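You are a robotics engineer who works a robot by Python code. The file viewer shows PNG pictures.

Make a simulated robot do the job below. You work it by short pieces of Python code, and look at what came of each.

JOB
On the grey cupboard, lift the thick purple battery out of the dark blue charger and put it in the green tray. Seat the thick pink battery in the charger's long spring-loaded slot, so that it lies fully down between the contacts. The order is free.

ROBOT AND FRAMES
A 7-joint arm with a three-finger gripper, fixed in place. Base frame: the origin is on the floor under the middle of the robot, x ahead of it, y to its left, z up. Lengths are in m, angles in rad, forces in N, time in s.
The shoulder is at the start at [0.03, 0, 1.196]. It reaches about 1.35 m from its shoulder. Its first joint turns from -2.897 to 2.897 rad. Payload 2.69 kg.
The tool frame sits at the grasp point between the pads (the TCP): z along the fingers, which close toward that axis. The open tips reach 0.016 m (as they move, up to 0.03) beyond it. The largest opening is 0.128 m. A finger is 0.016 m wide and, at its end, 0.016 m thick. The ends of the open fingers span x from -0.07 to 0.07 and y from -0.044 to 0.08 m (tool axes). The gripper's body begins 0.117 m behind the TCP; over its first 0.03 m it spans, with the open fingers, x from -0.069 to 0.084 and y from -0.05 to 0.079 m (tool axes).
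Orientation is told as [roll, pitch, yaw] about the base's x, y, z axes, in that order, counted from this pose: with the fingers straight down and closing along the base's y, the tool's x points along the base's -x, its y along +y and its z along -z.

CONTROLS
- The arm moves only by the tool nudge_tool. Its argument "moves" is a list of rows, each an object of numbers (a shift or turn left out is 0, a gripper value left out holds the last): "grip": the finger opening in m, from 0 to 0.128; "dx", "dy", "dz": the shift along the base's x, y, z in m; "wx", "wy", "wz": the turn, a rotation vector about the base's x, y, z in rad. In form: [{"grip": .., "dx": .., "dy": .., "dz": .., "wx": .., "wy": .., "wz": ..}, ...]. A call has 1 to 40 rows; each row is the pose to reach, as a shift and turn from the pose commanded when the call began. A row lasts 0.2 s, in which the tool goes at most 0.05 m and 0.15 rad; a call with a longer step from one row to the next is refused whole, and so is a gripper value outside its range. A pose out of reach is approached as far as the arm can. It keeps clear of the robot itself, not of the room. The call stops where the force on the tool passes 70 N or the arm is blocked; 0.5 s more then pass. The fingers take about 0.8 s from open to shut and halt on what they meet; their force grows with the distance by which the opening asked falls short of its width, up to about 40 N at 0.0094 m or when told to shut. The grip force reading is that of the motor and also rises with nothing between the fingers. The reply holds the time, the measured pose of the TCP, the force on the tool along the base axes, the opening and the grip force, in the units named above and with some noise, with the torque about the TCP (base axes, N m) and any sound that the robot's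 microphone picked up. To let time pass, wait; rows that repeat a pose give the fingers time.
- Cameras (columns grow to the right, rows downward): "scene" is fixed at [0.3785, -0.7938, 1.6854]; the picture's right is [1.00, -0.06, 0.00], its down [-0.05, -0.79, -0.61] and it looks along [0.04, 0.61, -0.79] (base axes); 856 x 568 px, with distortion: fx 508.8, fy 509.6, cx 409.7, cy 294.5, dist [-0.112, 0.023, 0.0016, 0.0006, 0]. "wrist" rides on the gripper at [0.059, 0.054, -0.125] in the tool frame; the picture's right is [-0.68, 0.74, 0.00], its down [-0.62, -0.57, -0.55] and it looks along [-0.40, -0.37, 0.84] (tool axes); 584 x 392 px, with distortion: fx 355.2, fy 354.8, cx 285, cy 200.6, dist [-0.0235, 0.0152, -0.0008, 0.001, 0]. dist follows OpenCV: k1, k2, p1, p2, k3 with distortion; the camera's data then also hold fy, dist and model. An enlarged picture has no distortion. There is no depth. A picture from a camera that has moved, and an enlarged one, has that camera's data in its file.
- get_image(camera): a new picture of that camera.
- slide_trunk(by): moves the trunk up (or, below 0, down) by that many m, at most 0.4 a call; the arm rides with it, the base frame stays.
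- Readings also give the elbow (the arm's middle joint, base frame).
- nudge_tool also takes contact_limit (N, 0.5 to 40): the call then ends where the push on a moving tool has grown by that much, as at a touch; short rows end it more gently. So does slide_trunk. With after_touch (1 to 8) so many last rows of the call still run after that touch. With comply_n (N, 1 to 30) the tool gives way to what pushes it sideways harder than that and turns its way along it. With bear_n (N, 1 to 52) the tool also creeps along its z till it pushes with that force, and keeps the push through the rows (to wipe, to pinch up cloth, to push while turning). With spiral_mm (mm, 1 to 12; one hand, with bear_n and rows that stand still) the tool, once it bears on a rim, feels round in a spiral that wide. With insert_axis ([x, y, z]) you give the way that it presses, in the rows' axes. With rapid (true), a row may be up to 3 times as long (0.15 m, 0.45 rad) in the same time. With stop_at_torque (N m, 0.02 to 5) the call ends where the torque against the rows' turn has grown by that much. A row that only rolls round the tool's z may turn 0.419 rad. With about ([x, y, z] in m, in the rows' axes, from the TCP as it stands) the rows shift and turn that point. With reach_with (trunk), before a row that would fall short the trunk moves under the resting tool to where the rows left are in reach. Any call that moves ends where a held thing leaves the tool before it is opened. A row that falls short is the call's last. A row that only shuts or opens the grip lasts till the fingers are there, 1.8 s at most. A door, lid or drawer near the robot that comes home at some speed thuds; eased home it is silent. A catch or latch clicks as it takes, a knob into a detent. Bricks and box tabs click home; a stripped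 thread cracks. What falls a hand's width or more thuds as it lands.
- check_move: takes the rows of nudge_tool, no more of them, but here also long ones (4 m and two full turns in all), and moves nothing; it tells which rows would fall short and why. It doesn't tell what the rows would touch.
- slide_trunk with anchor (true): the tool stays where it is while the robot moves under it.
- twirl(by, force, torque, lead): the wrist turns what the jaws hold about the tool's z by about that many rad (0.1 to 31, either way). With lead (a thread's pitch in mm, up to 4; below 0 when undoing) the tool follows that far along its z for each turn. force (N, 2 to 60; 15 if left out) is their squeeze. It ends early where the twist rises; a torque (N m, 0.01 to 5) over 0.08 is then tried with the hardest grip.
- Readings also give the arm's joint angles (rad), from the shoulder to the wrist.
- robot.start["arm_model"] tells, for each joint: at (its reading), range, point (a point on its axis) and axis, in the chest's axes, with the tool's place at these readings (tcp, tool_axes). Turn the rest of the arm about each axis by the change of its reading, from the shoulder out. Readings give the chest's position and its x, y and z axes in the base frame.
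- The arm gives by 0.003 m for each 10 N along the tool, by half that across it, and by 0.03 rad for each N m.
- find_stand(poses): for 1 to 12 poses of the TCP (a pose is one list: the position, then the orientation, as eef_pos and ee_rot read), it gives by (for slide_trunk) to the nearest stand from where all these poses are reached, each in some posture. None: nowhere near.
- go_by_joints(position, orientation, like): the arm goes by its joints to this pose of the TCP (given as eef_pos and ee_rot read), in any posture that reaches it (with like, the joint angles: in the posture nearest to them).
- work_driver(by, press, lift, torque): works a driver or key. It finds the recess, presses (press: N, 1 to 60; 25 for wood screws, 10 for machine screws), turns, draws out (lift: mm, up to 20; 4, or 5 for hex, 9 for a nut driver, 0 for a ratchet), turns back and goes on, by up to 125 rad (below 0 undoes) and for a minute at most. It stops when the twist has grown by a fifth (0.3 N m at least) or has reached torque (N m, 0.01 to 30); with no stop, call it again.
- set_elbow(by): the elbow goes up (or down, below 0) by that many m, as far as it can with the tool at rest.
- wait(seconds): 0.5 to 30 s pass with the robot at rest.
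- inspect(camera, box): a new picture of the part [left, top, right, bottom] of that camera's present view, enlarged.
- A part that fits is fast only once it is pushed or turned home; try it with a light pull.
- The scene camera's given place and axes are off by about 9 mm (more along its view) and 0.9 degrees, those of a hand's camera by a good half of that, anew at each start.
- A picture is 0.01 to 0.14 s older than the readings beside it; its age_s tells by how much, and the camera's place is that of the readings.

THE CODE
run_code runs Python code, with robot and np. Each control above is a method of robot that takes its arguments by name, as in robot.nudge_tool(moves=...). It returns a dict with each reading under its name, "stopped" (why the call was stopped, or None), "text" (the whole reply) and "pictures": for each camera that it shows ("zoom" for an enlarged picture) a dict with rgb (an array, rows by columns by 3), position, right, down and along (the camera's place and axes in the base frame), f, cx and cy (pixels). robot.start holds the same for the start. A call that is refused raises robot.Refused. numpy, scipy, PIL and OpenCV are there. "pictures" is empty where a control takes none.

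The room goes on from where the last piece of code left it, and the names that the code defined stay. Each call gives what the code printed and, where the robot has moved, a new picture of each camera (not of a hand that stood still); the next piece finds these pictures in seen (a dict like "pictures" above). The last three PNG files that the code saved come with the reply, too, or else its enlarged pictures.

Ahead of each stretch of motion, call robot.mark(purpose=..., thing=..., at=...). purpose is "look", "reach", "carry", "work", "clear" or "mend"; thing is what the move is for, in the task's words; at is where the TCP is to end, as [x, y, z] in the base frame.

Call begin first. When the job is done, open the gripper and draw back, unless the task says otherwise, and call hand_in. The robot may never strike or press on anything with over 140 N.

Request:
begin()

```text
The code runs in /workdir/runs/start0.
clock: 0.0
eef_pos: [0.7008, 0.1667, 1.1487]
ee_rot: [0.001, 0.001, 0.001]
wrist_force: [-0.2, 0.7, 0.1]
moment: [0.01, -0.03, -0.02]
finger_gap: 0.128
grip_force: 0.1
joint angles: [-0.244, 0.267, 0.241, 1.667, 0.0, 0.967, 0.244]
elbow: [0.2705, 0.0598, 1.6804]
trunk travel left (down, up): [-0.143, 0.207]
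chest position: [-0.0011, -0.0007, 1.1954]
chest axes: [[1.0, 0.0, -0.0001], [0.0, 1.0, 0.0], [0.0001, 0.0, 1.0]]
at 0 s; pictures: scene, wrist
```

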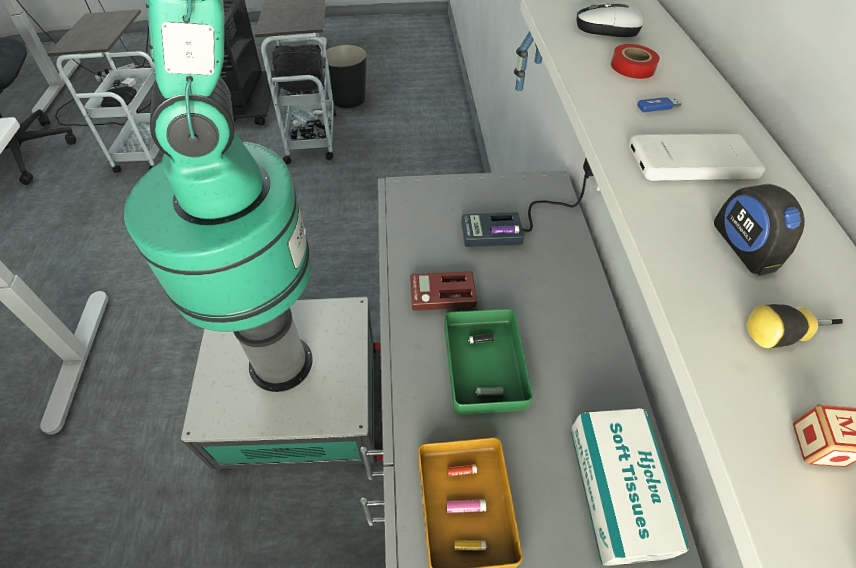

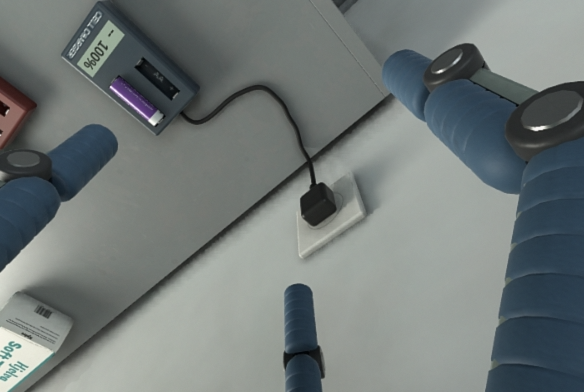

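```python
from PIL import Image
s=robot.start
print(s.keys())
for k,v in s['pictures'].items():
    print(k,{a:(b if a!='rgb' else b.shape) for a,b in v.items()})
print(s['arm_model'])
z1=robot.inspect(camera='scene',box=[440,195,545,265])
z2=robot.inspect(camera='scene',box=[400,430,560,568])
z3=robot.inspect(camera='wrist',box=[50,0,230,145])
for i,z in enumerate([z1,z2,z3]):
    p=z['pictures']['zoom']
    print({a:(b if a!='rgb' else b.shape) for a,b in p.items()})
    Image.fromarray(p['rgb']).save(f'z{i}.png')
```

```text
dict_keys(['stopped', 'text', 'clock', 'eef_pos', 'ee_rot', 'wrist_force', 'moment', 'finger_gap', 'grip_force', 'joint angles', 'elbow', 'trunk travel left (down, up)', 'chest position', 'chest axes', 'pictures', 'arm_model'])
scene {'position': array([ 0.3785, -0.7938,  1.6854]), 'right': array([ 0.9979, -0.0649,  0.    ]), 'down': array([-0.0514, -0.7901, -0.6109]), 'along': array([ 0.0396,  0.6096, -0.7917]), 'f': 508.8, 'cx': 409.7, 'cy': 294.5, 'fy': 509.6, 'dist': array([-0.112 ,  0.023 ,  0.0016,  0.0006,  0.    ]), 'model': 'radial', 'age_s': 0.065, 'rgb': (568, 856, 3)}
wrist {'position': array([0.6429, 0.2205, 1.2735]), 'right': array([6.771e-01, 7.359e-01, 2.000e-04]), 'down': array([ 0.6157, -0.5665,  0.5478]), 'along': array([ 0.4033, -0.3708, -0.8367]), 'f': 355.2, 'cx': 285.0, 'cy': 200.6, 'fy': 354.8, 'dist': array([-0.0235,  0.0152, -0.0008,  0.001 ,  0.    ]), 'model': 'radial', 'age_s': 0.038, 'rgb': (392, 584, 3)}
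{'at': [-0.244, 0.26721, 0.24016, 1.66644, 0.0, 0.96761, 0.244], 'range': [[-2.86234, 2.86234], [-1.46608, 2.05949], [-0.45379, 1.65806], [0.03491, 2.56563], [-2.86234, 2.86234], [-2.00713, 2.00713], [-3.00197, 3.00197]], 'point': [[0.0299, -0.0001, -0.1777], [0.0299, -0.0001, 0.0003], [0.1005, 0.0175, 0.2661], [0.2686, 0.0594, 0.4851], [0.4235, 0.0979, 0.4298], [0.7, 0.1668, 0.2336], [0.7, 0.1668, 0.1636]], 'axis': [[0.0001, 0.0, -1.0], [-0.2416, 0.9704, 0.0], [-0.2416, 0.9704, 0.0], [-0.2416, 0.9704, 0.0], [0.7992, 0.199, -0.5671], [-0.2416, 0.9704, 0.0], [0.0002, 0.0, -1.0]], 'slides': [False, False, False, False, False, False, False], 'tcp': [0.7001, 0.1668, -0.0464], 'tool_axes': [[-1.0, 0.0, -0.0002], [0.0, 1.0, 0.0], [0.0002, 0.0, -1.0]]}
{'position': array([ 0.3785, -0.7938,  1.6854]), 'right': array([ 0.9979, -0.0649,  0.    ]), 'down': array([-0.0514, -0.7901, -0.6109]), 'along': array([ 0.0396,  0.6096, -0.7917]), 'f': 4061.1, 'cx': -239.7, 'cy': 803.6, 'age_s': 0.065, 'rgb': (569, 856, 3)}
{'position': array([ 0.3785, -0.7938,  1.6854]), 'right': array([ 0.9979, -0.0649,  0.    ]), 'down': array([-0.0514, -0.7901, -0.6109]), 'along': array([ 0.0396,  0.6096, -0.7917]), 'f': 1957.7, 'cx': 146.6, 'cy': -524.2, 'age_s': 0.065, 'rgb': (569, 856, 3)}
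{'position': array([0.6429, 0.2205, 1.2735]), 'right': array([6.771e-01, 7.359e-01, 2.000e-04]), 'down': array([ 0.6157, -0.5665,  0.5478]), 'along': array([ 0.4033, -0.3708, -0.8367]), 'f': 946.8, 'cx': 681.8, 'cy': 539.8, 'age_s': 0.038, 'rgb': (391, 584, 3)}
at 0 s; pictures: z0.png, z1.png, z2.png
```

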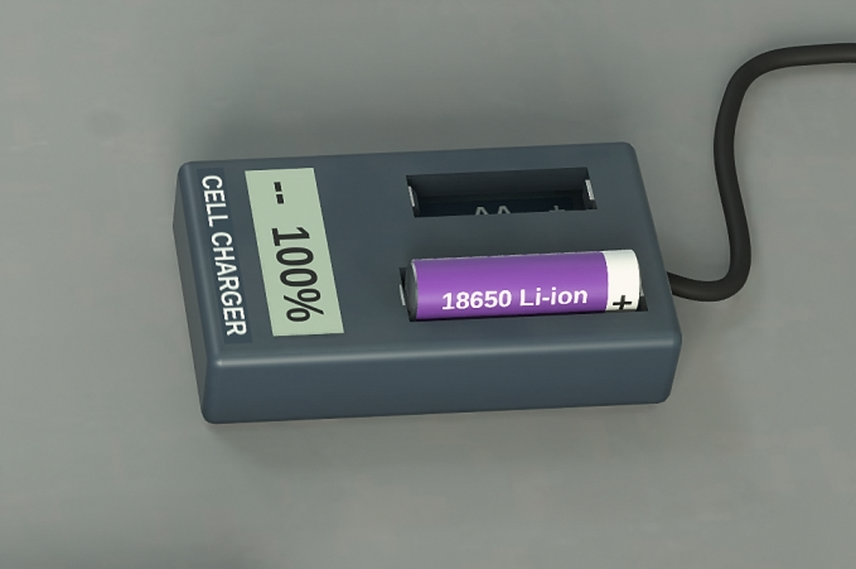

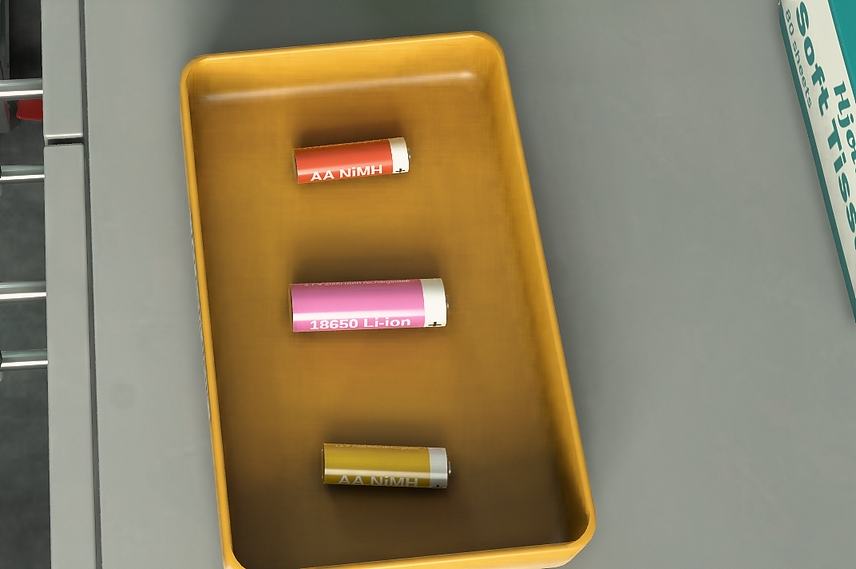

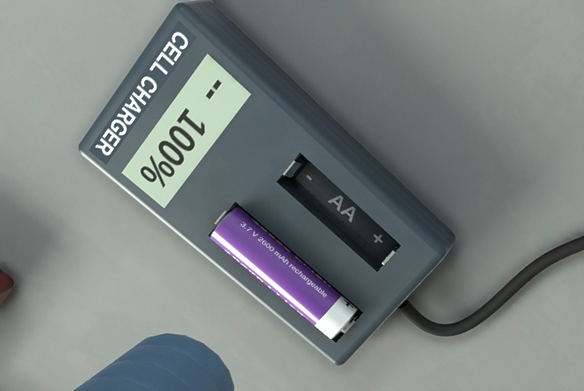

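```python
Z={}
def zoom(cam,box,name,scale=1):
    z=robot.inspect(camera=cam,box=box)
    p=z['pictures']['zoom']; Z[name]=p
    im=Image.fromarray(p['rgb'])
    if scale!=1: im=im.resize((int(im.width*scale),int(im.height*scale)),Image.LANCZOS)
    im.save(name+'.png')
    print(name,p['f'],p['cx'],p['cy'],p['rgb'].shape)
    return p
Z['z0']=z1['pictures']['zoom'];Z['z1']=z2['pictures']['zoom'];Z['z2']=z3['pictures']['zoom']
zoom('scene',[480,208,535,245],'a')
zoom('scene',[402,262,487,318],'b')
zoom('wrist',[100,55,197,135],'c',2)
```

```text
a 6862.9 -901.5 1207.9 (569, 856, 3)
b 5109.0 77.0 329.8 (569, 856, 3)
c 1716.6 956.0 709.3 (391, 584, 3)
at 0 s; pictures: a.png, b.png, c.png
```

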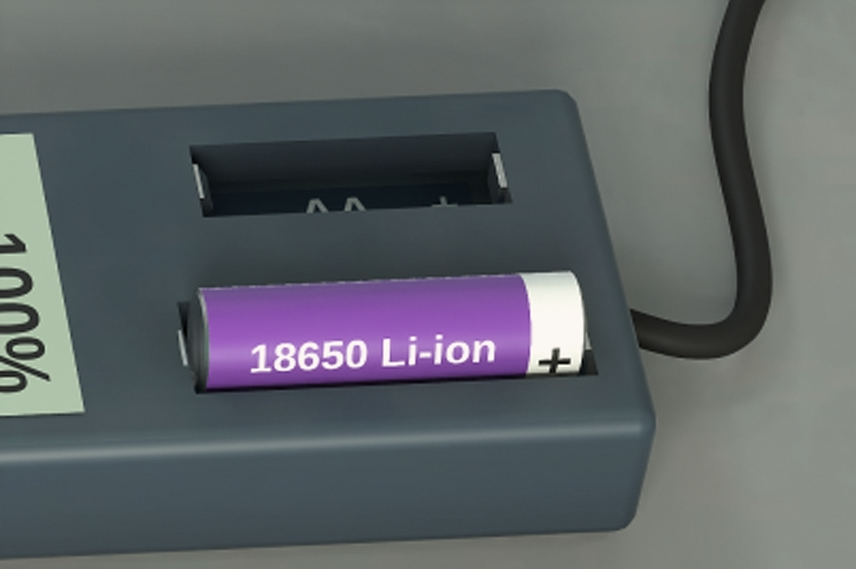

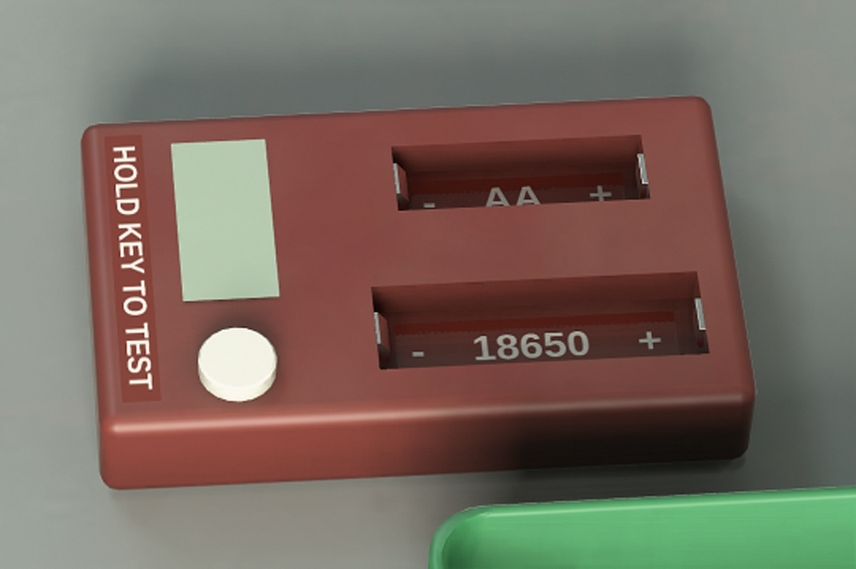

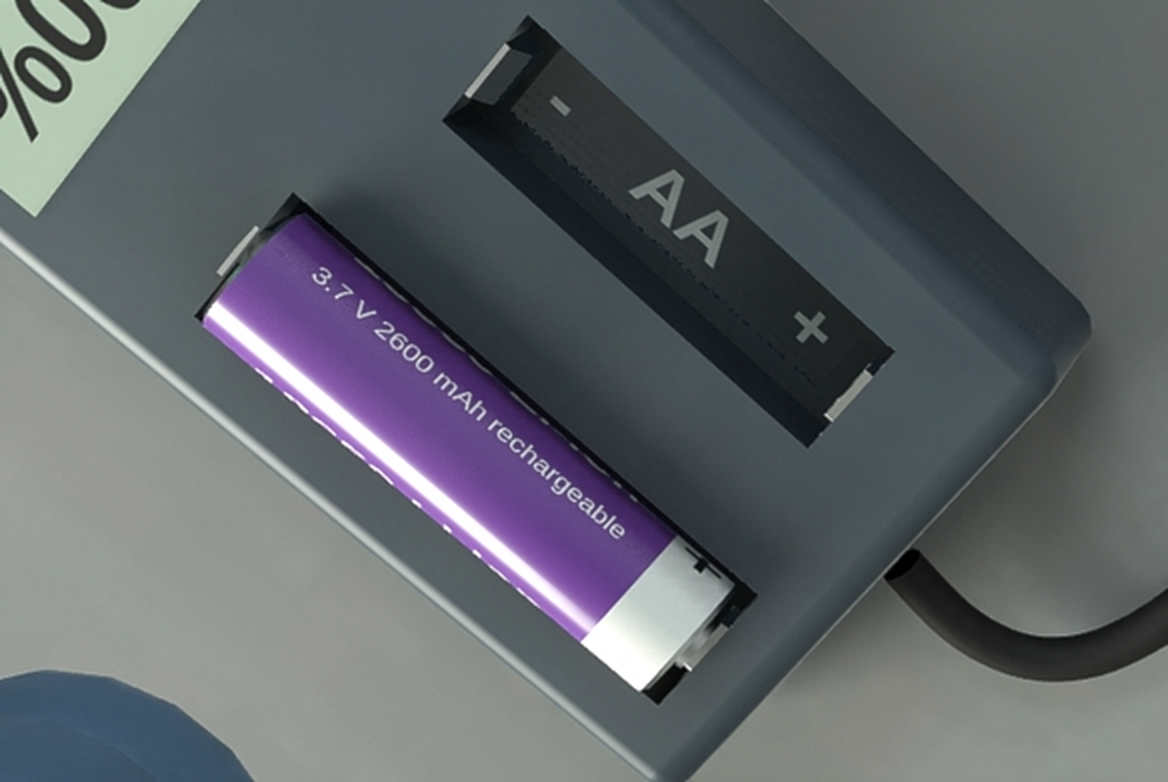

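```python
import cv2
np.set_printoptions(precision=4,suppress=True)
def ray(p,u,v):
    if 'dist' in p and p.get('dist') is not None:
        K=np.array([[p['f'],0,p['cx']],[0,p.get('fy',p['f']),p['cy']],[0,0,1]])
        x,y=cv2.undistortPoints(np.array([[[u,v]]],float),K,np.array(p['dist']))[0,0]
    else:
        x=(u-p['cx'])/p['f'];y=(v-p['cy'])/p['f']
    d=np.array(p['right'])*x+np.array(p['down'])*y+np.array(p['along'])
    return np.array(p['position']),d/np.linalg.norm(d)
def tri(*rs):
    A=np.zeros((3,3));b=np.zeros(3)
    for o,d in rs:
        M=np.eye(3)-np.outer(d,d);A+=M;b+=M@o
    X=np.linalg.solve(A,b)
    return X,[float(np.linalg.norm(np.cross(X-o,d))) for o,d in rs]
def onz(p,u,v,z):
    o,d=ray(p,u,v);return o+d*(z-o[2])/d[2]
def proj(p,X):
    d=np.array(X)-p['position'];x=d@p['right']/(d@p['along']);y=d@p['down']/(d@p['along'])
    if 'dist' in p:
        k1,k2,p1,p2,k3=p['dist'];r2=x*x+y*y;k=1+k1*r2+k2*r2*r2
        x,y=x*k+2*p1*x*y+p2*(r2+2*x*x),y*k+p1*(r2+2*y*y)+2*p2*x*y
    return np.array([p['cx']+p['f']*x,p['cy']+p.get('fy',p['f'])*y])
pairs={'AA -x+y':((190,146),(528,15)),'AA -x-y':((204,217),(443,120)),'AA +x+y':((496,132),(895,351)),'AA +x-y':((512,203),(809,447)),
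'L -x+y':((177,302),(294,193)),'L -x-y':((195,393),(195,316)),'L +x-y':((599,375),(658,704)),'disp':((84,411),(36,216))}
for k,(a,c) in pairs.items():
    X,e=tri(ray(Z['a'],*a),ray(Z['c'],c[0]/2,c[1]/2));print(k,X,np.round(e,4))
```

```text
AA -x+y [0.6081 0.052  0.8712] [0.0117 0.0117]
AA -x-y [0.608  0.0354 0.8705] [0.0116 0.0116]
AA +x+y [0.6597 0.0517 0.87  ] [0.0127 0.0127]
AA +x-y [0.6596 0.0349 0.8694] [0.0124 0.0124]
L -x+y [0.6007 0.016  0.8701] [0.0112 0.0112]
L -x-y [ 0.6005 -0.0047  0.8695] [0.0111 0.0111]
L +x-y [ 0.6667 -0.0055  0.8682] [0.0123 0.0123]
disp [ 0.5818 -0.0078  0.87  ] [0.0108 0.0108]
at 0 s; pictures: none, as the robot has not moved
```

```python
W0=robot.start['pictures']['wrist'];S0=robot.start['pictures']['scene']
tcp=np.array(robot.start['eef_pos'])
for uv in [(105,135),(298,287),(398,62)]:
    print(onz(W0,*uv,tcp[2]-0.014)-tcp)
zoom('wrist',[0,105,150,235],'f1',1.5)
zoom('wrist',[230,270,380,392],'f2',1.5)
zoom('wrist',[365,25,560,200],'f3',1.5)
```

```text
[-0.0663 -0.041  -0.014 ]
[ 0.0563 -0.0414 -0.014 ]
[-0.008   0.0652 -0.014 ]
f1 1057.5 905.8 287.1 (391, 584, 3)
f2 1125.5 228.4 -220.5 (391, 584, 3)
f3 788.7 -91.8 392.3 (391, 584, 3)
at 0 s; pictures: f1.png, f2.png, f3.png
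```

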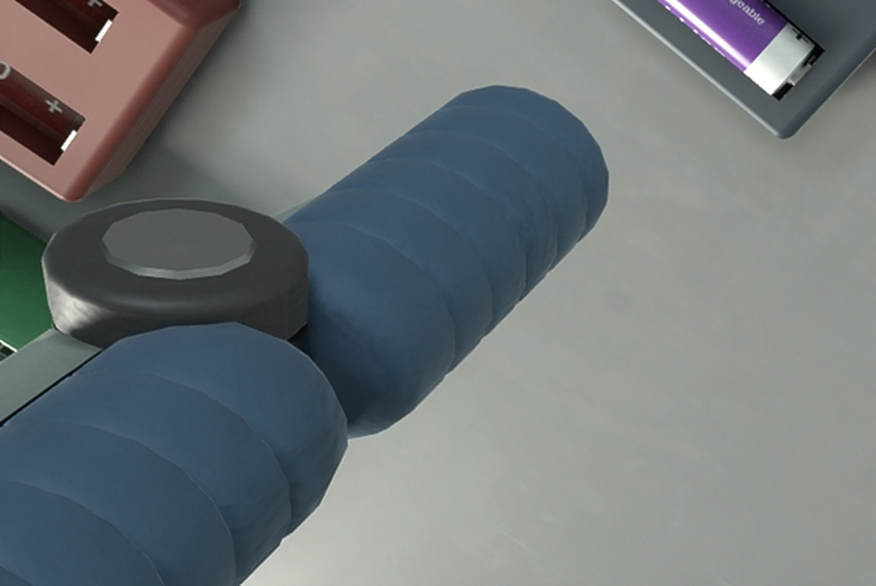

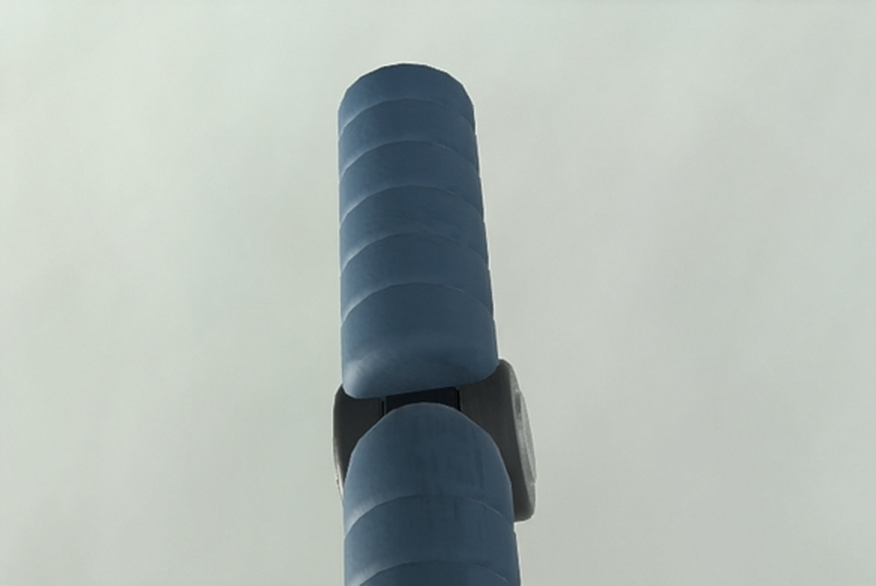

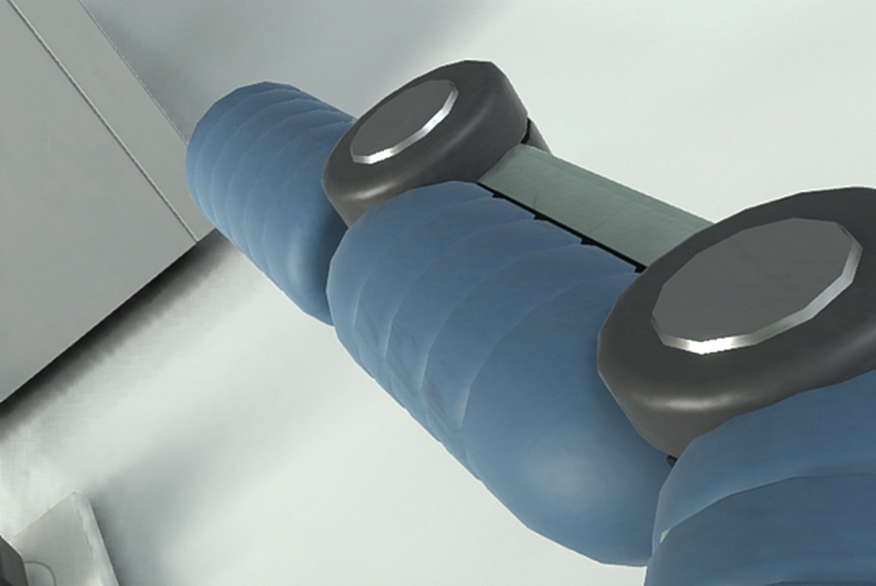

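```python
zt=0.845
for n,uv in {'cup far left':(379,179),'cup far right':(567,171),'cup near right':(702,566),'cup near left':(386,566),'green FL':(445,312),'green FR':(514,310),'green NL':(454,408),'green NR':(533,402),
 'yel FL':(419,445),'yel FR':(500,438),'pink':(466,506),'redAA':(462,470),'yelAA':(470,545),'blk':(481,339),'grey':(489,391)}.items():
    print(n,onz(S0,*uv,zt),onz(S0,*uv,zt+0.035))
def onx(p,u,v,x):
    o,d=ray(p,u,v);return o+d*(x-o[0])/d[0]
print('wrist cup back',onz(W0,388,97,zt),onz(W0,30,385,zt))
for x in (0.82,0.84):
    print(onx(S0,660,0,x),onx(S0,855,245,x))
zoom('scene',[480,0,680,133],'s1')
zoom('scene',[420,295,600,420],'s2')
```

```text
cup far left [0.3665 0.2292 0.845 ] [0.367  0.1866 0.88  ]
cup far right [0.8589 0.2348 0.845 ] [0.8389 0.192  0.88  ]
cup near right [ 0.8381 -0.7047  0.845 ] [ 0.8189 -0.7084  0.88  ]
cup near left [ 0.3511 -0.6603  0.845 ] [ 0.3523 -0.6658  0.88  ]
green FL [ 0.4892 -0.1961  0.845 ] [ 0.4846 -0.221   0.88  ]
green FR [ 0.631  -0.2004  0.845 ] [ 0.6205 -0.2251  0.88  ]
green NL [ 0.483  -0.4073  0.845 ] [ 0.4786 -0.4234  0.88  ]
green NR [ 0.6274 -0.406   0.845 ] [ 0.617  -0.4221  0.88  ]
yel FL [ 0.4153 -0.4718  0.845 ] [ 0.4138 -0.4852  0.88  ]
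yel FR [ 0.5561 -0.4691  0.845 ] [ 0.5487 -0.4826  0.88  ]
pink [ 0.4828 -0.5791  0.845 ] [ 0.4785 -0.5881  0.88  ]
redAA [ 0.4835 -0.5201  0.845 ] [ 0.4791 -0.5315  0.88  ]
yelAA [ 0.4817 -0.6387  0.845 ] [ 0.4774 -0.6452  0.88  ]
blk [ 0.5528 -0.2654  0.845 ] [ 0.5455 -0.2875  0.88  ]
grey [ 0.5509 -0.3782  0.845 ] [ 0.5437 -0.3955  0.88  ]
wrist cup back [0.8234 0.2243 0.845 ] [ 0.8266 -0.72    0.845 ]
[ 0.82   -0.0053  1.3793] [ 0.82   -0.5136  1.3638]
[0.84   0.0305 1.3655] [ 0.84   -0.5009  1.3493]
s1 1891.0 -244.0 1176.7 (569, 856, 3)
s2 2269.0 -28.5 -1.8 (569, 856, 3)
at 0 s; pictures: s1.png, s2.png
```

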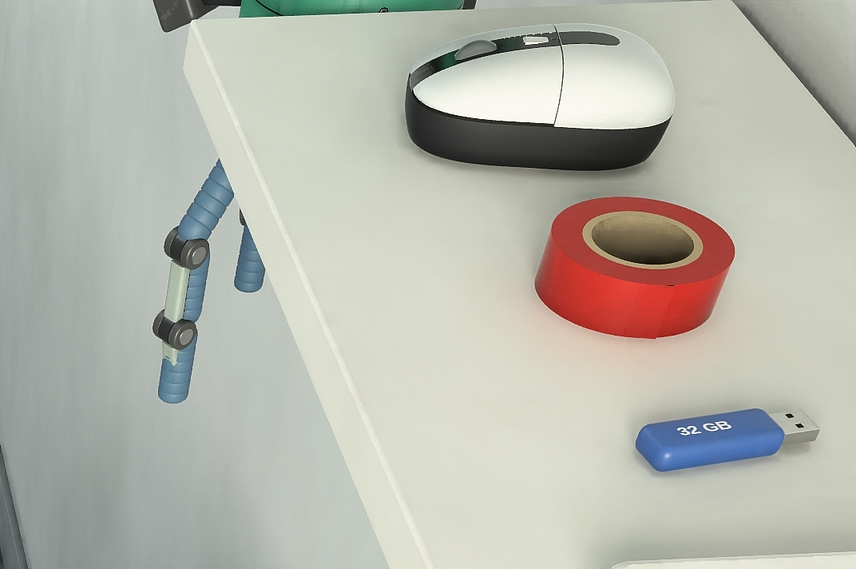

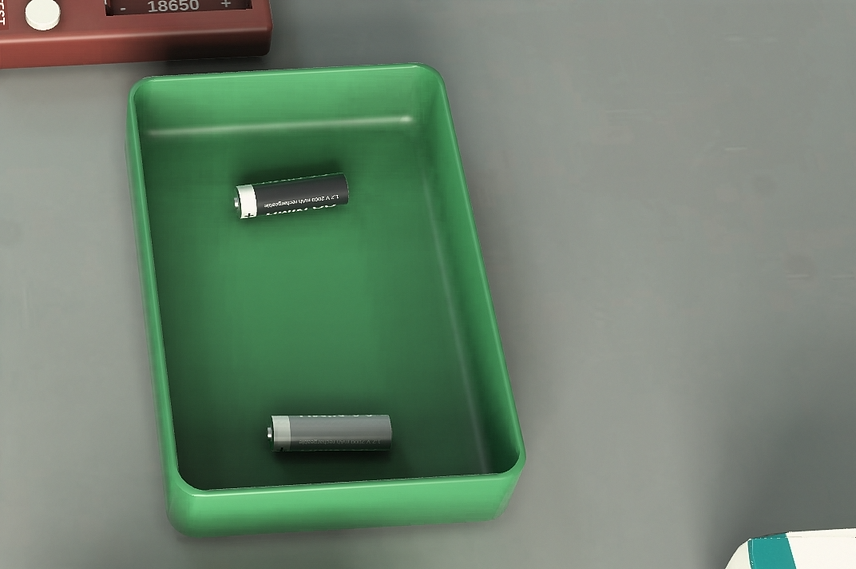

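```python
from scipy.spatial.transform import Rotation as Rot
from scipy.optimize import least_squares
R0=np.diag([-1.,1,-1])
def toolR(rpy): return Rot.from_euler('xyz',rpy).as_matrix()@R0
for z in (1.35,1.365,1.38):
    print(z,onz(Z['s1'],193,20,z),onz(Z['s1'],733,0,z),onz(S0,760,566,z))
for f in [(-0.0624,-0.036),(0,0.072)]:
    print(proj(Z['s1'],tcp+np.array([f[0],f[1],-0.016])))
print(robot.find_stand(poses=[[0.635,0,0.9,0,0,0],[0.55,-0.32,0.89,0,0,0],[0.48,-0.58,0.88,0,0,0],[0.635,0,0.9,0,-0.3,0]])['text'])
zoom('scene',[60,0,400,226],'s3')
zoom('scene',[360,150,620,323],'s4')
zoom('wrist',[270,0,420,110],'w4',1.5)
```

```text
1.35 [0.6205 0.0711 1.35  ] [0.857  0.0763 1.35  ] [ 0.5999 -0.7629  1.35  ]
1.365 [0.6097 0.0324 1.365 ] [0.8356 0.0374 1.365 ] [ 0.59   -0.7643  1.365 ]
1.38 [ 0.5989 -0.0063  1.38  ] [ 0.8142 -0.0015  1.38  ] [ 0.5801 -0.7657  1.38  ]
[128.7149 417.3349]
[201.9143 310.3145]
by: 0.0
s3 1131.6 866.7 721.0 (569, 856, 3)
s4 1627.9 162.2 476.0 (569, 856, 3)
w4 1251.7 79.6 711.3 (391, 584, 3)
at 0 s; pictures: scene, wrist, s3.png, s4.png, w4.png
```

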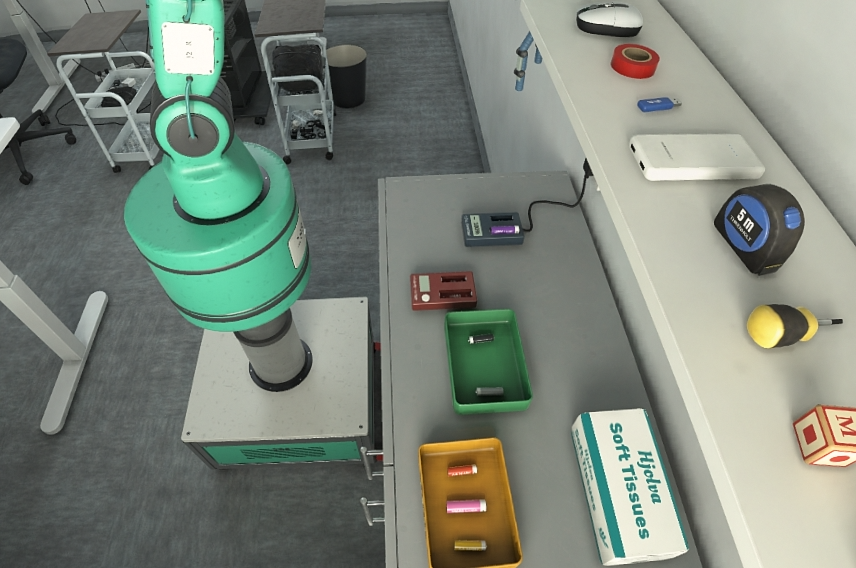

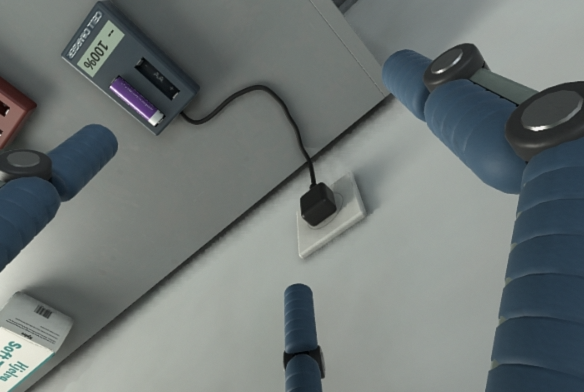

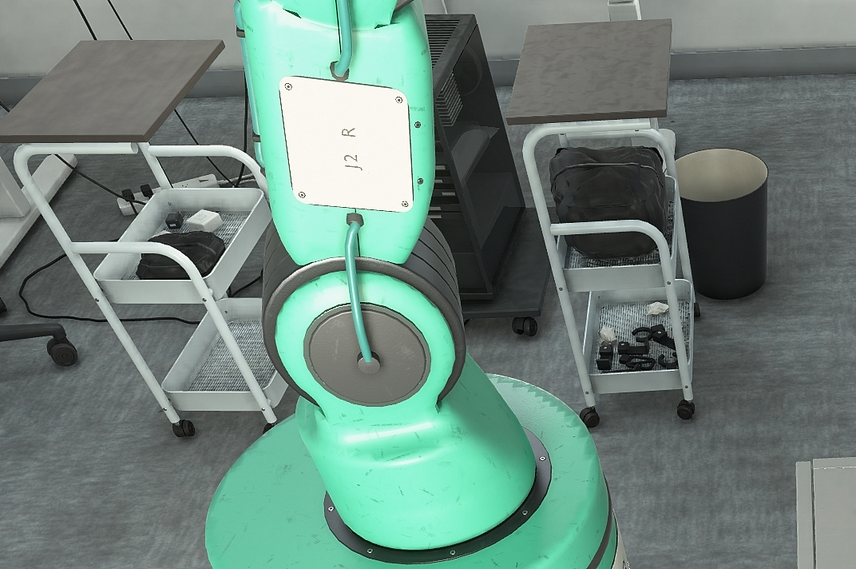

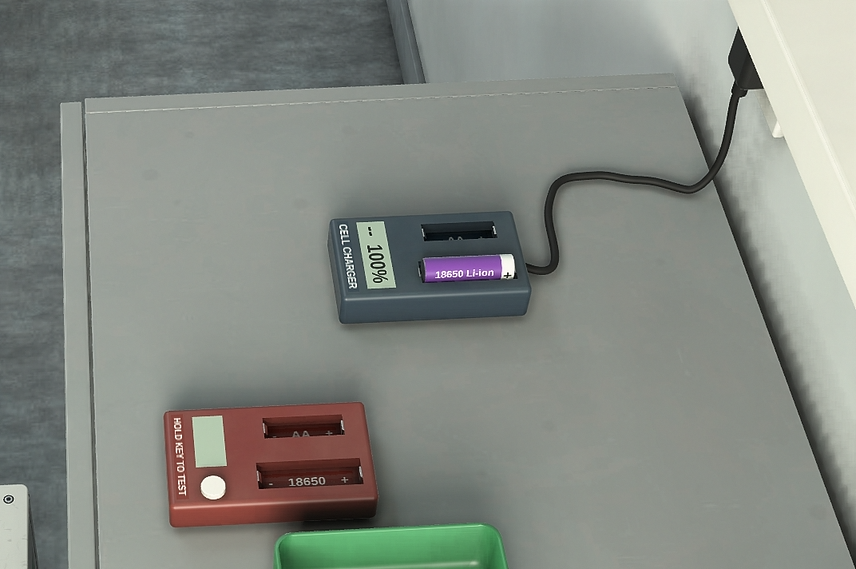

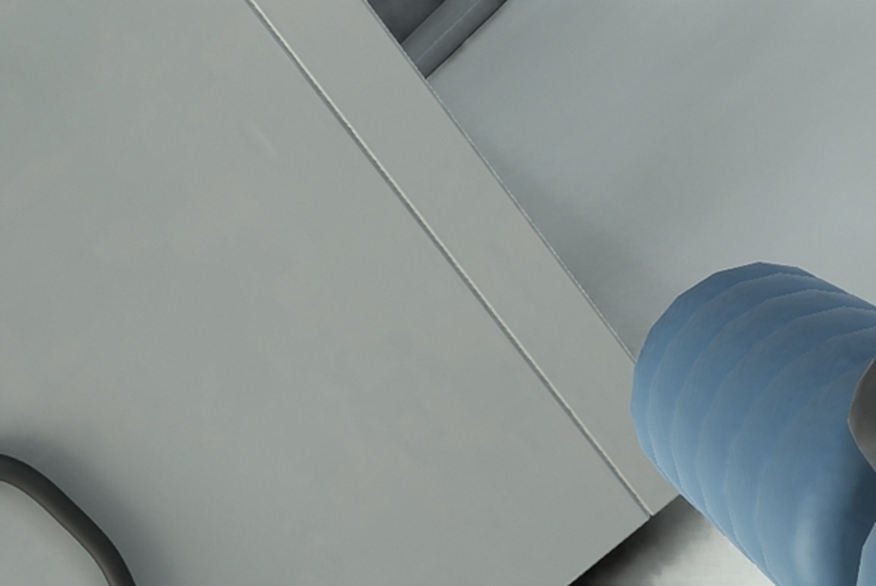

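```python
CAMT=np.array([0.059,0.054,-0.125])
def corr(p,x):
    # x: 6 scene + 6 wrist, in camera axes
    e=x[:6] if np.allclose(p['position'],S0['position']) else x[6:12]
    R=np.c_[p['right'],p['down'],p['along']]
    q=dict(p);R2=R@Rot.from_rotvec(e[:3]).as_matrix()
    q['right'],q['down'],q['along']=R2.T;q['position']=p['position']+R@e[3:]
    return q
OBS=[]  # name, pic, uv, sigma px
for k,(a,c) in pairs.items():
    OBS.append((k,Z['a'],np.array(a,float),2));OBS.append((k,Z['c'],np.array(c)/2,1))
OBS+=[('cupc',Z['s4'],np.array([678,87.]),1.5),('cupc',Z['w4'],np.array([651,516])/1.5,1.5)]
OBS+=[('d1',Z['z0'],np.array([245,171.]),2),('d1',Z['z2'],np.array([207,54.]),1),('d2',Z['z0'],np.array([314,168.]),2),('d2',Z['z2'],np.array([251,94.]),1),('d3',Z['z0'],np.array([272,336.]),2),('d3',Z['z2'],np.array([121,172.]),1)]
KNOWN=[(tcp+np.array([-0.0624,-0.036,-0.011]),Z['s1'],np.array([173,392.]),5),(tcp+np.array([0,0.072,-0.011]),Z['s1'],np.array([249,282.]),5)]
TOP=list(pairs)+['d1','d2','d3']
EXTRA=[]
def ba():
    names=sorted({o[0] for o in OBS})
    X0=[tri(*[ray(o[1],*o[2]) for o in OBS if o[0]==n])[0] for n in names]
    def res(v):
        x=v[:12];P=dict(zip(names,v[12:].reshape(-1,3)))
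        r=list(x/np.array([.012]*3+[.006,.006,.01]+[.006]*3+[.003,.003,.005]))
        for n,p,uv,sg in OBS: r+=list((proj(corr(p,x),P[n])-uv)/sg)
        for X,p,uv,sg in KNOWN: r+=list((proj(corr(p,x),X)-uv)/sg)
        zs=np.array([P[n][2] for n in TOP if n in P]);r+=list((zs-zs.mean())/0.0002)
        for f in EXTRA: r+=list(f(x,P))
        return np.array(r)
    o=least_squares(res,np.r_[np.zeros(12),np.ravel(X0)],x_scale=0.01)
    C=np.linalg.inv(o.jac.T@o.jac);sd=np.sqrt(np.diag(C))
    print('cost',o.cost,len(o.fun),'x',o.x[:12],'sd',sd[:15])
    return o.x[:12],dict(zip(names,o.x[12:].reshape(-1,3)))
cx,P=ba()
for k,v in P.items(): print(k,v)
Sc=corr(S0,cx);s1=corr(Z['s1'],cx)
zt=P['cupc'][2]
print(onz(Sc,702,566,zt),onz(Sc,379,179,zt),onz(Sc,386,566,zt))
for z in (1.335,1.35,1.365,1.38):
    print(z,onz(s1,193,20,z),onz(s1,733,0,z),onz(Sc,760,566,z),onz(Sc,855,245,z))
```

```text
cost 3.713203280545744 75 x [-0.0066 -0.019  -0.0073  0.0006  0.0007  0.0029 -0.0027  0.0002  0.0057
  0.0011  0.0014 -0.0023] sd [0.0047 0.0042 0.0049 0.0047 0.005  0.0089 0.0049 0.0052 0.0045 0.0028
 0.0025 0.0024 0.0023 0.0031 0.0041]
AA +x+y [0.6492 0.0509 0.8596]
AA +x-y [0.6492 0.0338 0.8596]
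AA -x+y [0.5969 0.0507 0.8596]
AA -x-y [0.5968 0.0337 0.8595]
L +x-y [ 0.6565 -0.0071  0.8596]
L -x+y [0.5896 0.0139 0.8595]
L -x-y [ 0.5895 -0.0072  0.8595]
cupc [0.8307 0.2224 0.8314]
d1 [0.5507 0.0548 0.8596]
d2 [0.5706 0.055  0.8596]
d3 [ 0.5503 -0.0106  0.8596]
disp [ 0.5705 -0.0105  0.8596]
[ 0.8308 -0.7     0.8314] [0.3399 0.2313 0.8314] [ 0.3398 -0.663   0.8314]
1.335 [0.6055 0.086  1.335 ] [0.8414 0.0887 1.335 ] [ 0.6025 -0.7589  1.335 ] [ 0.8381 -0.4896  1.335 ]
1.35 [0.5957 0.0481 1.35  ] [0.8215 0.0507 1.35  ] [ 0.5929 -0.7604  1.35  ] [ 0.8183 -0.5026  1.35  ]
1.365 [0.5859 0.0102 1.365 ] [0.8015 0.0127 1.365 ] [ 0.5833 -0.7618  1.365 ] [ 0.7985 -0.5157  1.365 ]
1.38 [ 0.5762 -0.0277  1.38  ] [ 0.7816 -0.0254  1.38  ] [ 0.5736 -0.7633  1.38  ] [ 0.7787 -0.5288  1.38  ]
at 0 s; pictures: none, as the robot has not moved
```

```python
from scipy.interpolate import PchipInterpolator
cmdp=np.array([0.7005,0.1667,1.1488]);cmdR=Rot.identity();cmdg=0.128
def plan(wps,grip=None,v=0.18,w=0.5,nmin=3,gfrac=(0,0.7)):
    # wps: list of (pos, rpy)
    ps=[cmdp]+[np.array(p,float) for p,_ in wps]
    rv=[np.zeros(3)]+[(Rot.from_euler('xyz',r)*cmdR.inv()).as_rotvec() for _,r in wps]
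    seg=[max(np.linalg.norm(ps[i+1]-ps[i])/v,np.linalg.norm(rv[i+1]-rv[i])/w,1e-3) for i in range(len(wps))]
    t=np.r_[0,np.cumsum(seg)];f=PchipInterpolator(t,np.c_[np.array(ps)-cmdp,rv])
    n=int(min(40,max(nmin,np.ceil(t[-1]*1.3/0.2))));rows=[]
    for i in range(1,n+1):
        u=i/n;sm=0.35*u+0.65*(3*u*u-2*u**3);q=f(sm*t[-1])
        r=dict(zip(['dx','dy','dz','wx','wy','wz'],map(float,q)))
        if grip is not None and u>gfrac[0]: r['grip']=float(grip)
        rows.append(r)
    return rows
def show(r):
    print({k:r[k] for k in ['stopped','clock','eef_pos','ee_rot','wrist_force','moment','finger_gap','grip_force','joint angles','elbow','chest position'] if k in r})
    for l in r['text'].split('\n'):
        if l.split(':')[0] not in ('clock','eef_pos','ee_rot','wrist_force','moment','finger_gap','grip_force','joint angles','elbow','chest position','chest axes','trunk travel left (down, up)'): print('  >',l)
def go(wps,grip=None,v=0.18,w=0.5,nmin=3,gfrac=(0,0.7),**kw):
    global cmdp,cmdR,cmdg,last
    rows=plan(wps,grip,v,w,nmin,gfrac)
    last=r=robot.nudge_tool(moves=rows,**kw);show(r)
    if r['stopped']: cmdp=np.array(r['eef_pos']);cmdR=Rot.from_euler('xyz',r['ee_rot'])
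    else: cmdp=np.array(wps[-1][0],float);cmdR=Rot.from_euler('xyz',wps[-1][1])
    if grip is not None: cmdg=grip
    return r
robot.mark(purpose='reach',thing='thick purple battery',at=[0.623,-0.002,0.889])
r=go([([0.60,0.16,1.12],[0,-0.2,0])],grip=0.056)
if not r['stopped']:
    r=robot.slide_trunk(by=-0.14);show(r);cmdp=cmdp+[0,0,-0.14]
```

```text
{'stopped': None, 'clock': 1.3, 'eef_pos': [0.5983, 0.1581, 1.1199], 'ee_rot': [-0.002, -0.203, 0.001], 'wrist_force': [0.5, -0.8, 1.0], 'moment': [0.02, 0.0, 0.02], 'finger_gap': 0.0562, 'grip_force': 0.0, 'joint angles': [-0.302, 0.003, 0.347, 1.984, -0.106, 0.616, 0.384], 'elbow': [0.1649, 0.0403, 1.7163], 'chest position': [-0.0008, -0.0006, 1.1954]}
  > joints allow a turn about the tool's z of: [2.618, -3.316]
{'stopped': None, 'clock': 3.6, 'eef_pos': [0.5983, 0.1589, 0.981], 'ee_rot': [-0.001, -0.198, 0.001], 'wrist_force': [0.8, 0.0, 0.5], 'moment': [0.0, 0.05, -0.01], 'finger_gap': 0.0562, 'grip_force': 0.1, 'joint angles': [-0.302, 0.003, 0.354, 1.977, -0.105, 0.621, 0.38], 'elbow': [0.1627, 0.0397, 1.5754], 'chest position': [0.0006, -0.0007, 1.0558]}
at 4 s; pictures: scene, wrist
```

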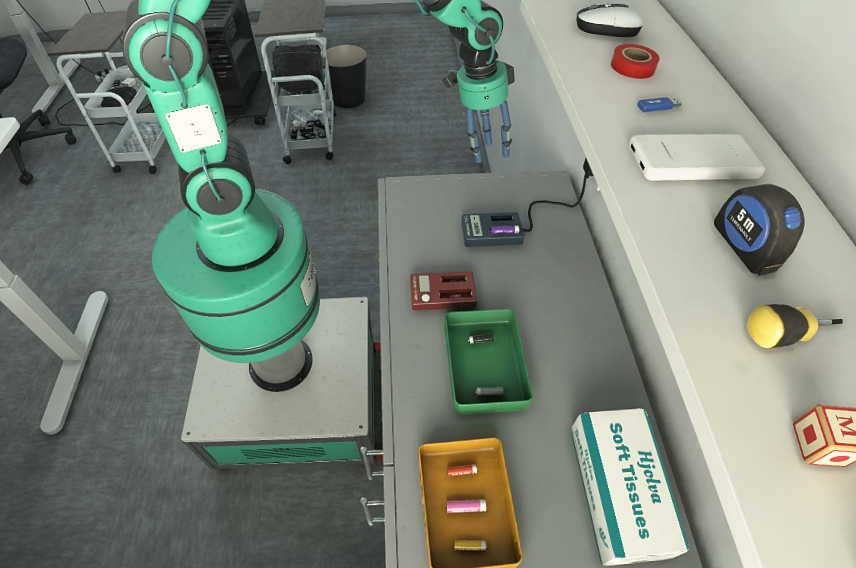

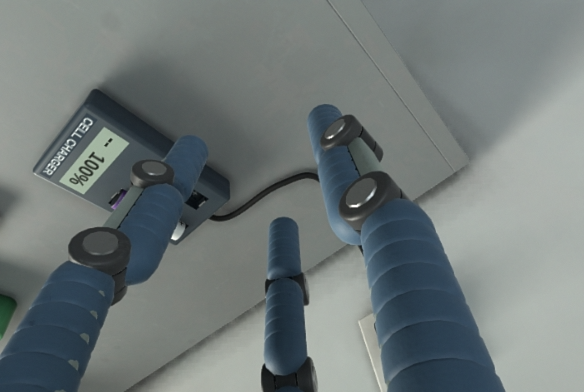

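```python
r1=r
zoom('scene',[400,0,560,107],'g1')
zoom('scene',[440,105,540,172],'g2')
zoom('wrist',[30,85,240,250],'g3',2)
```

```text
g1 2429.6 75.4 1478.0 (569, 856, 3)
g2 4093.8 -231.7 1560.7 (569, 856, 3)
g3 833.8 647.3 273.9 (391, 584, 3)
at 4 s; pictures: g1.png, g2.png, g3.png
```

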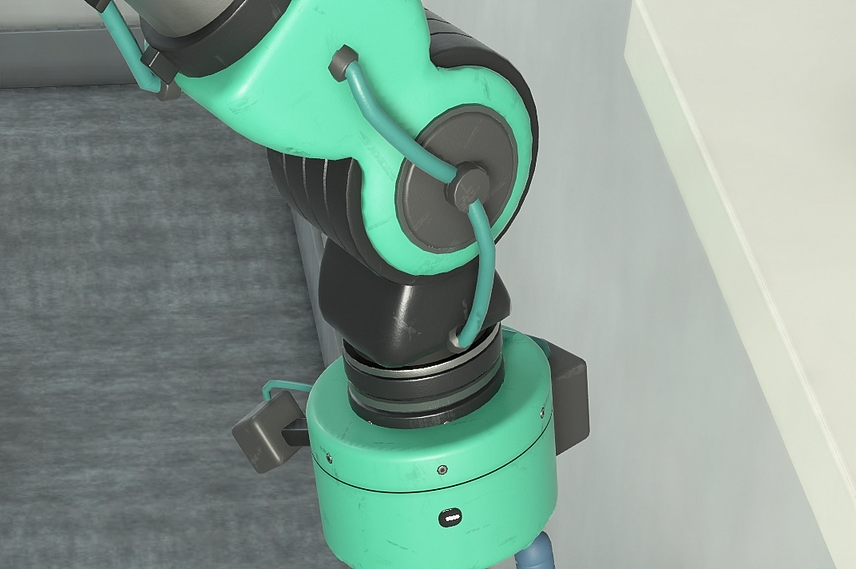

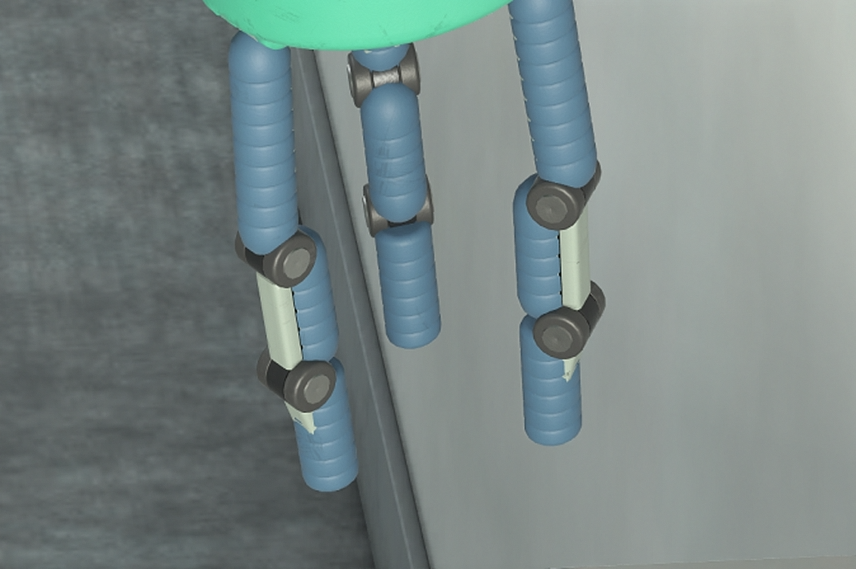

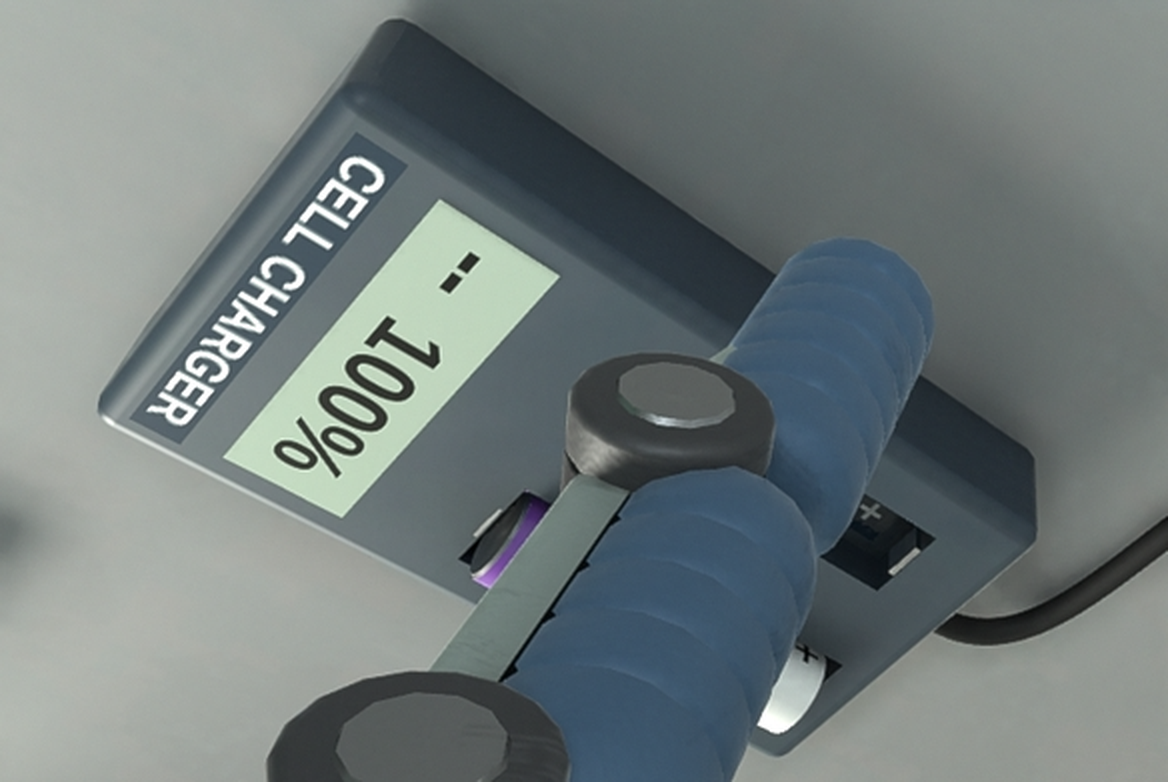

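```python
zoom('wrist',[400,120,520,200],'g4',1.5)
zoom('wrist',[140,90,380,250],'g5',2)
```

```text
g4 1711.4 -554.7 392.2 (391, 584, 3)
g5 860.4 353.3 270.2 (391, 584, 3)
at 4 s; pictures: g4.png, g5.png
```

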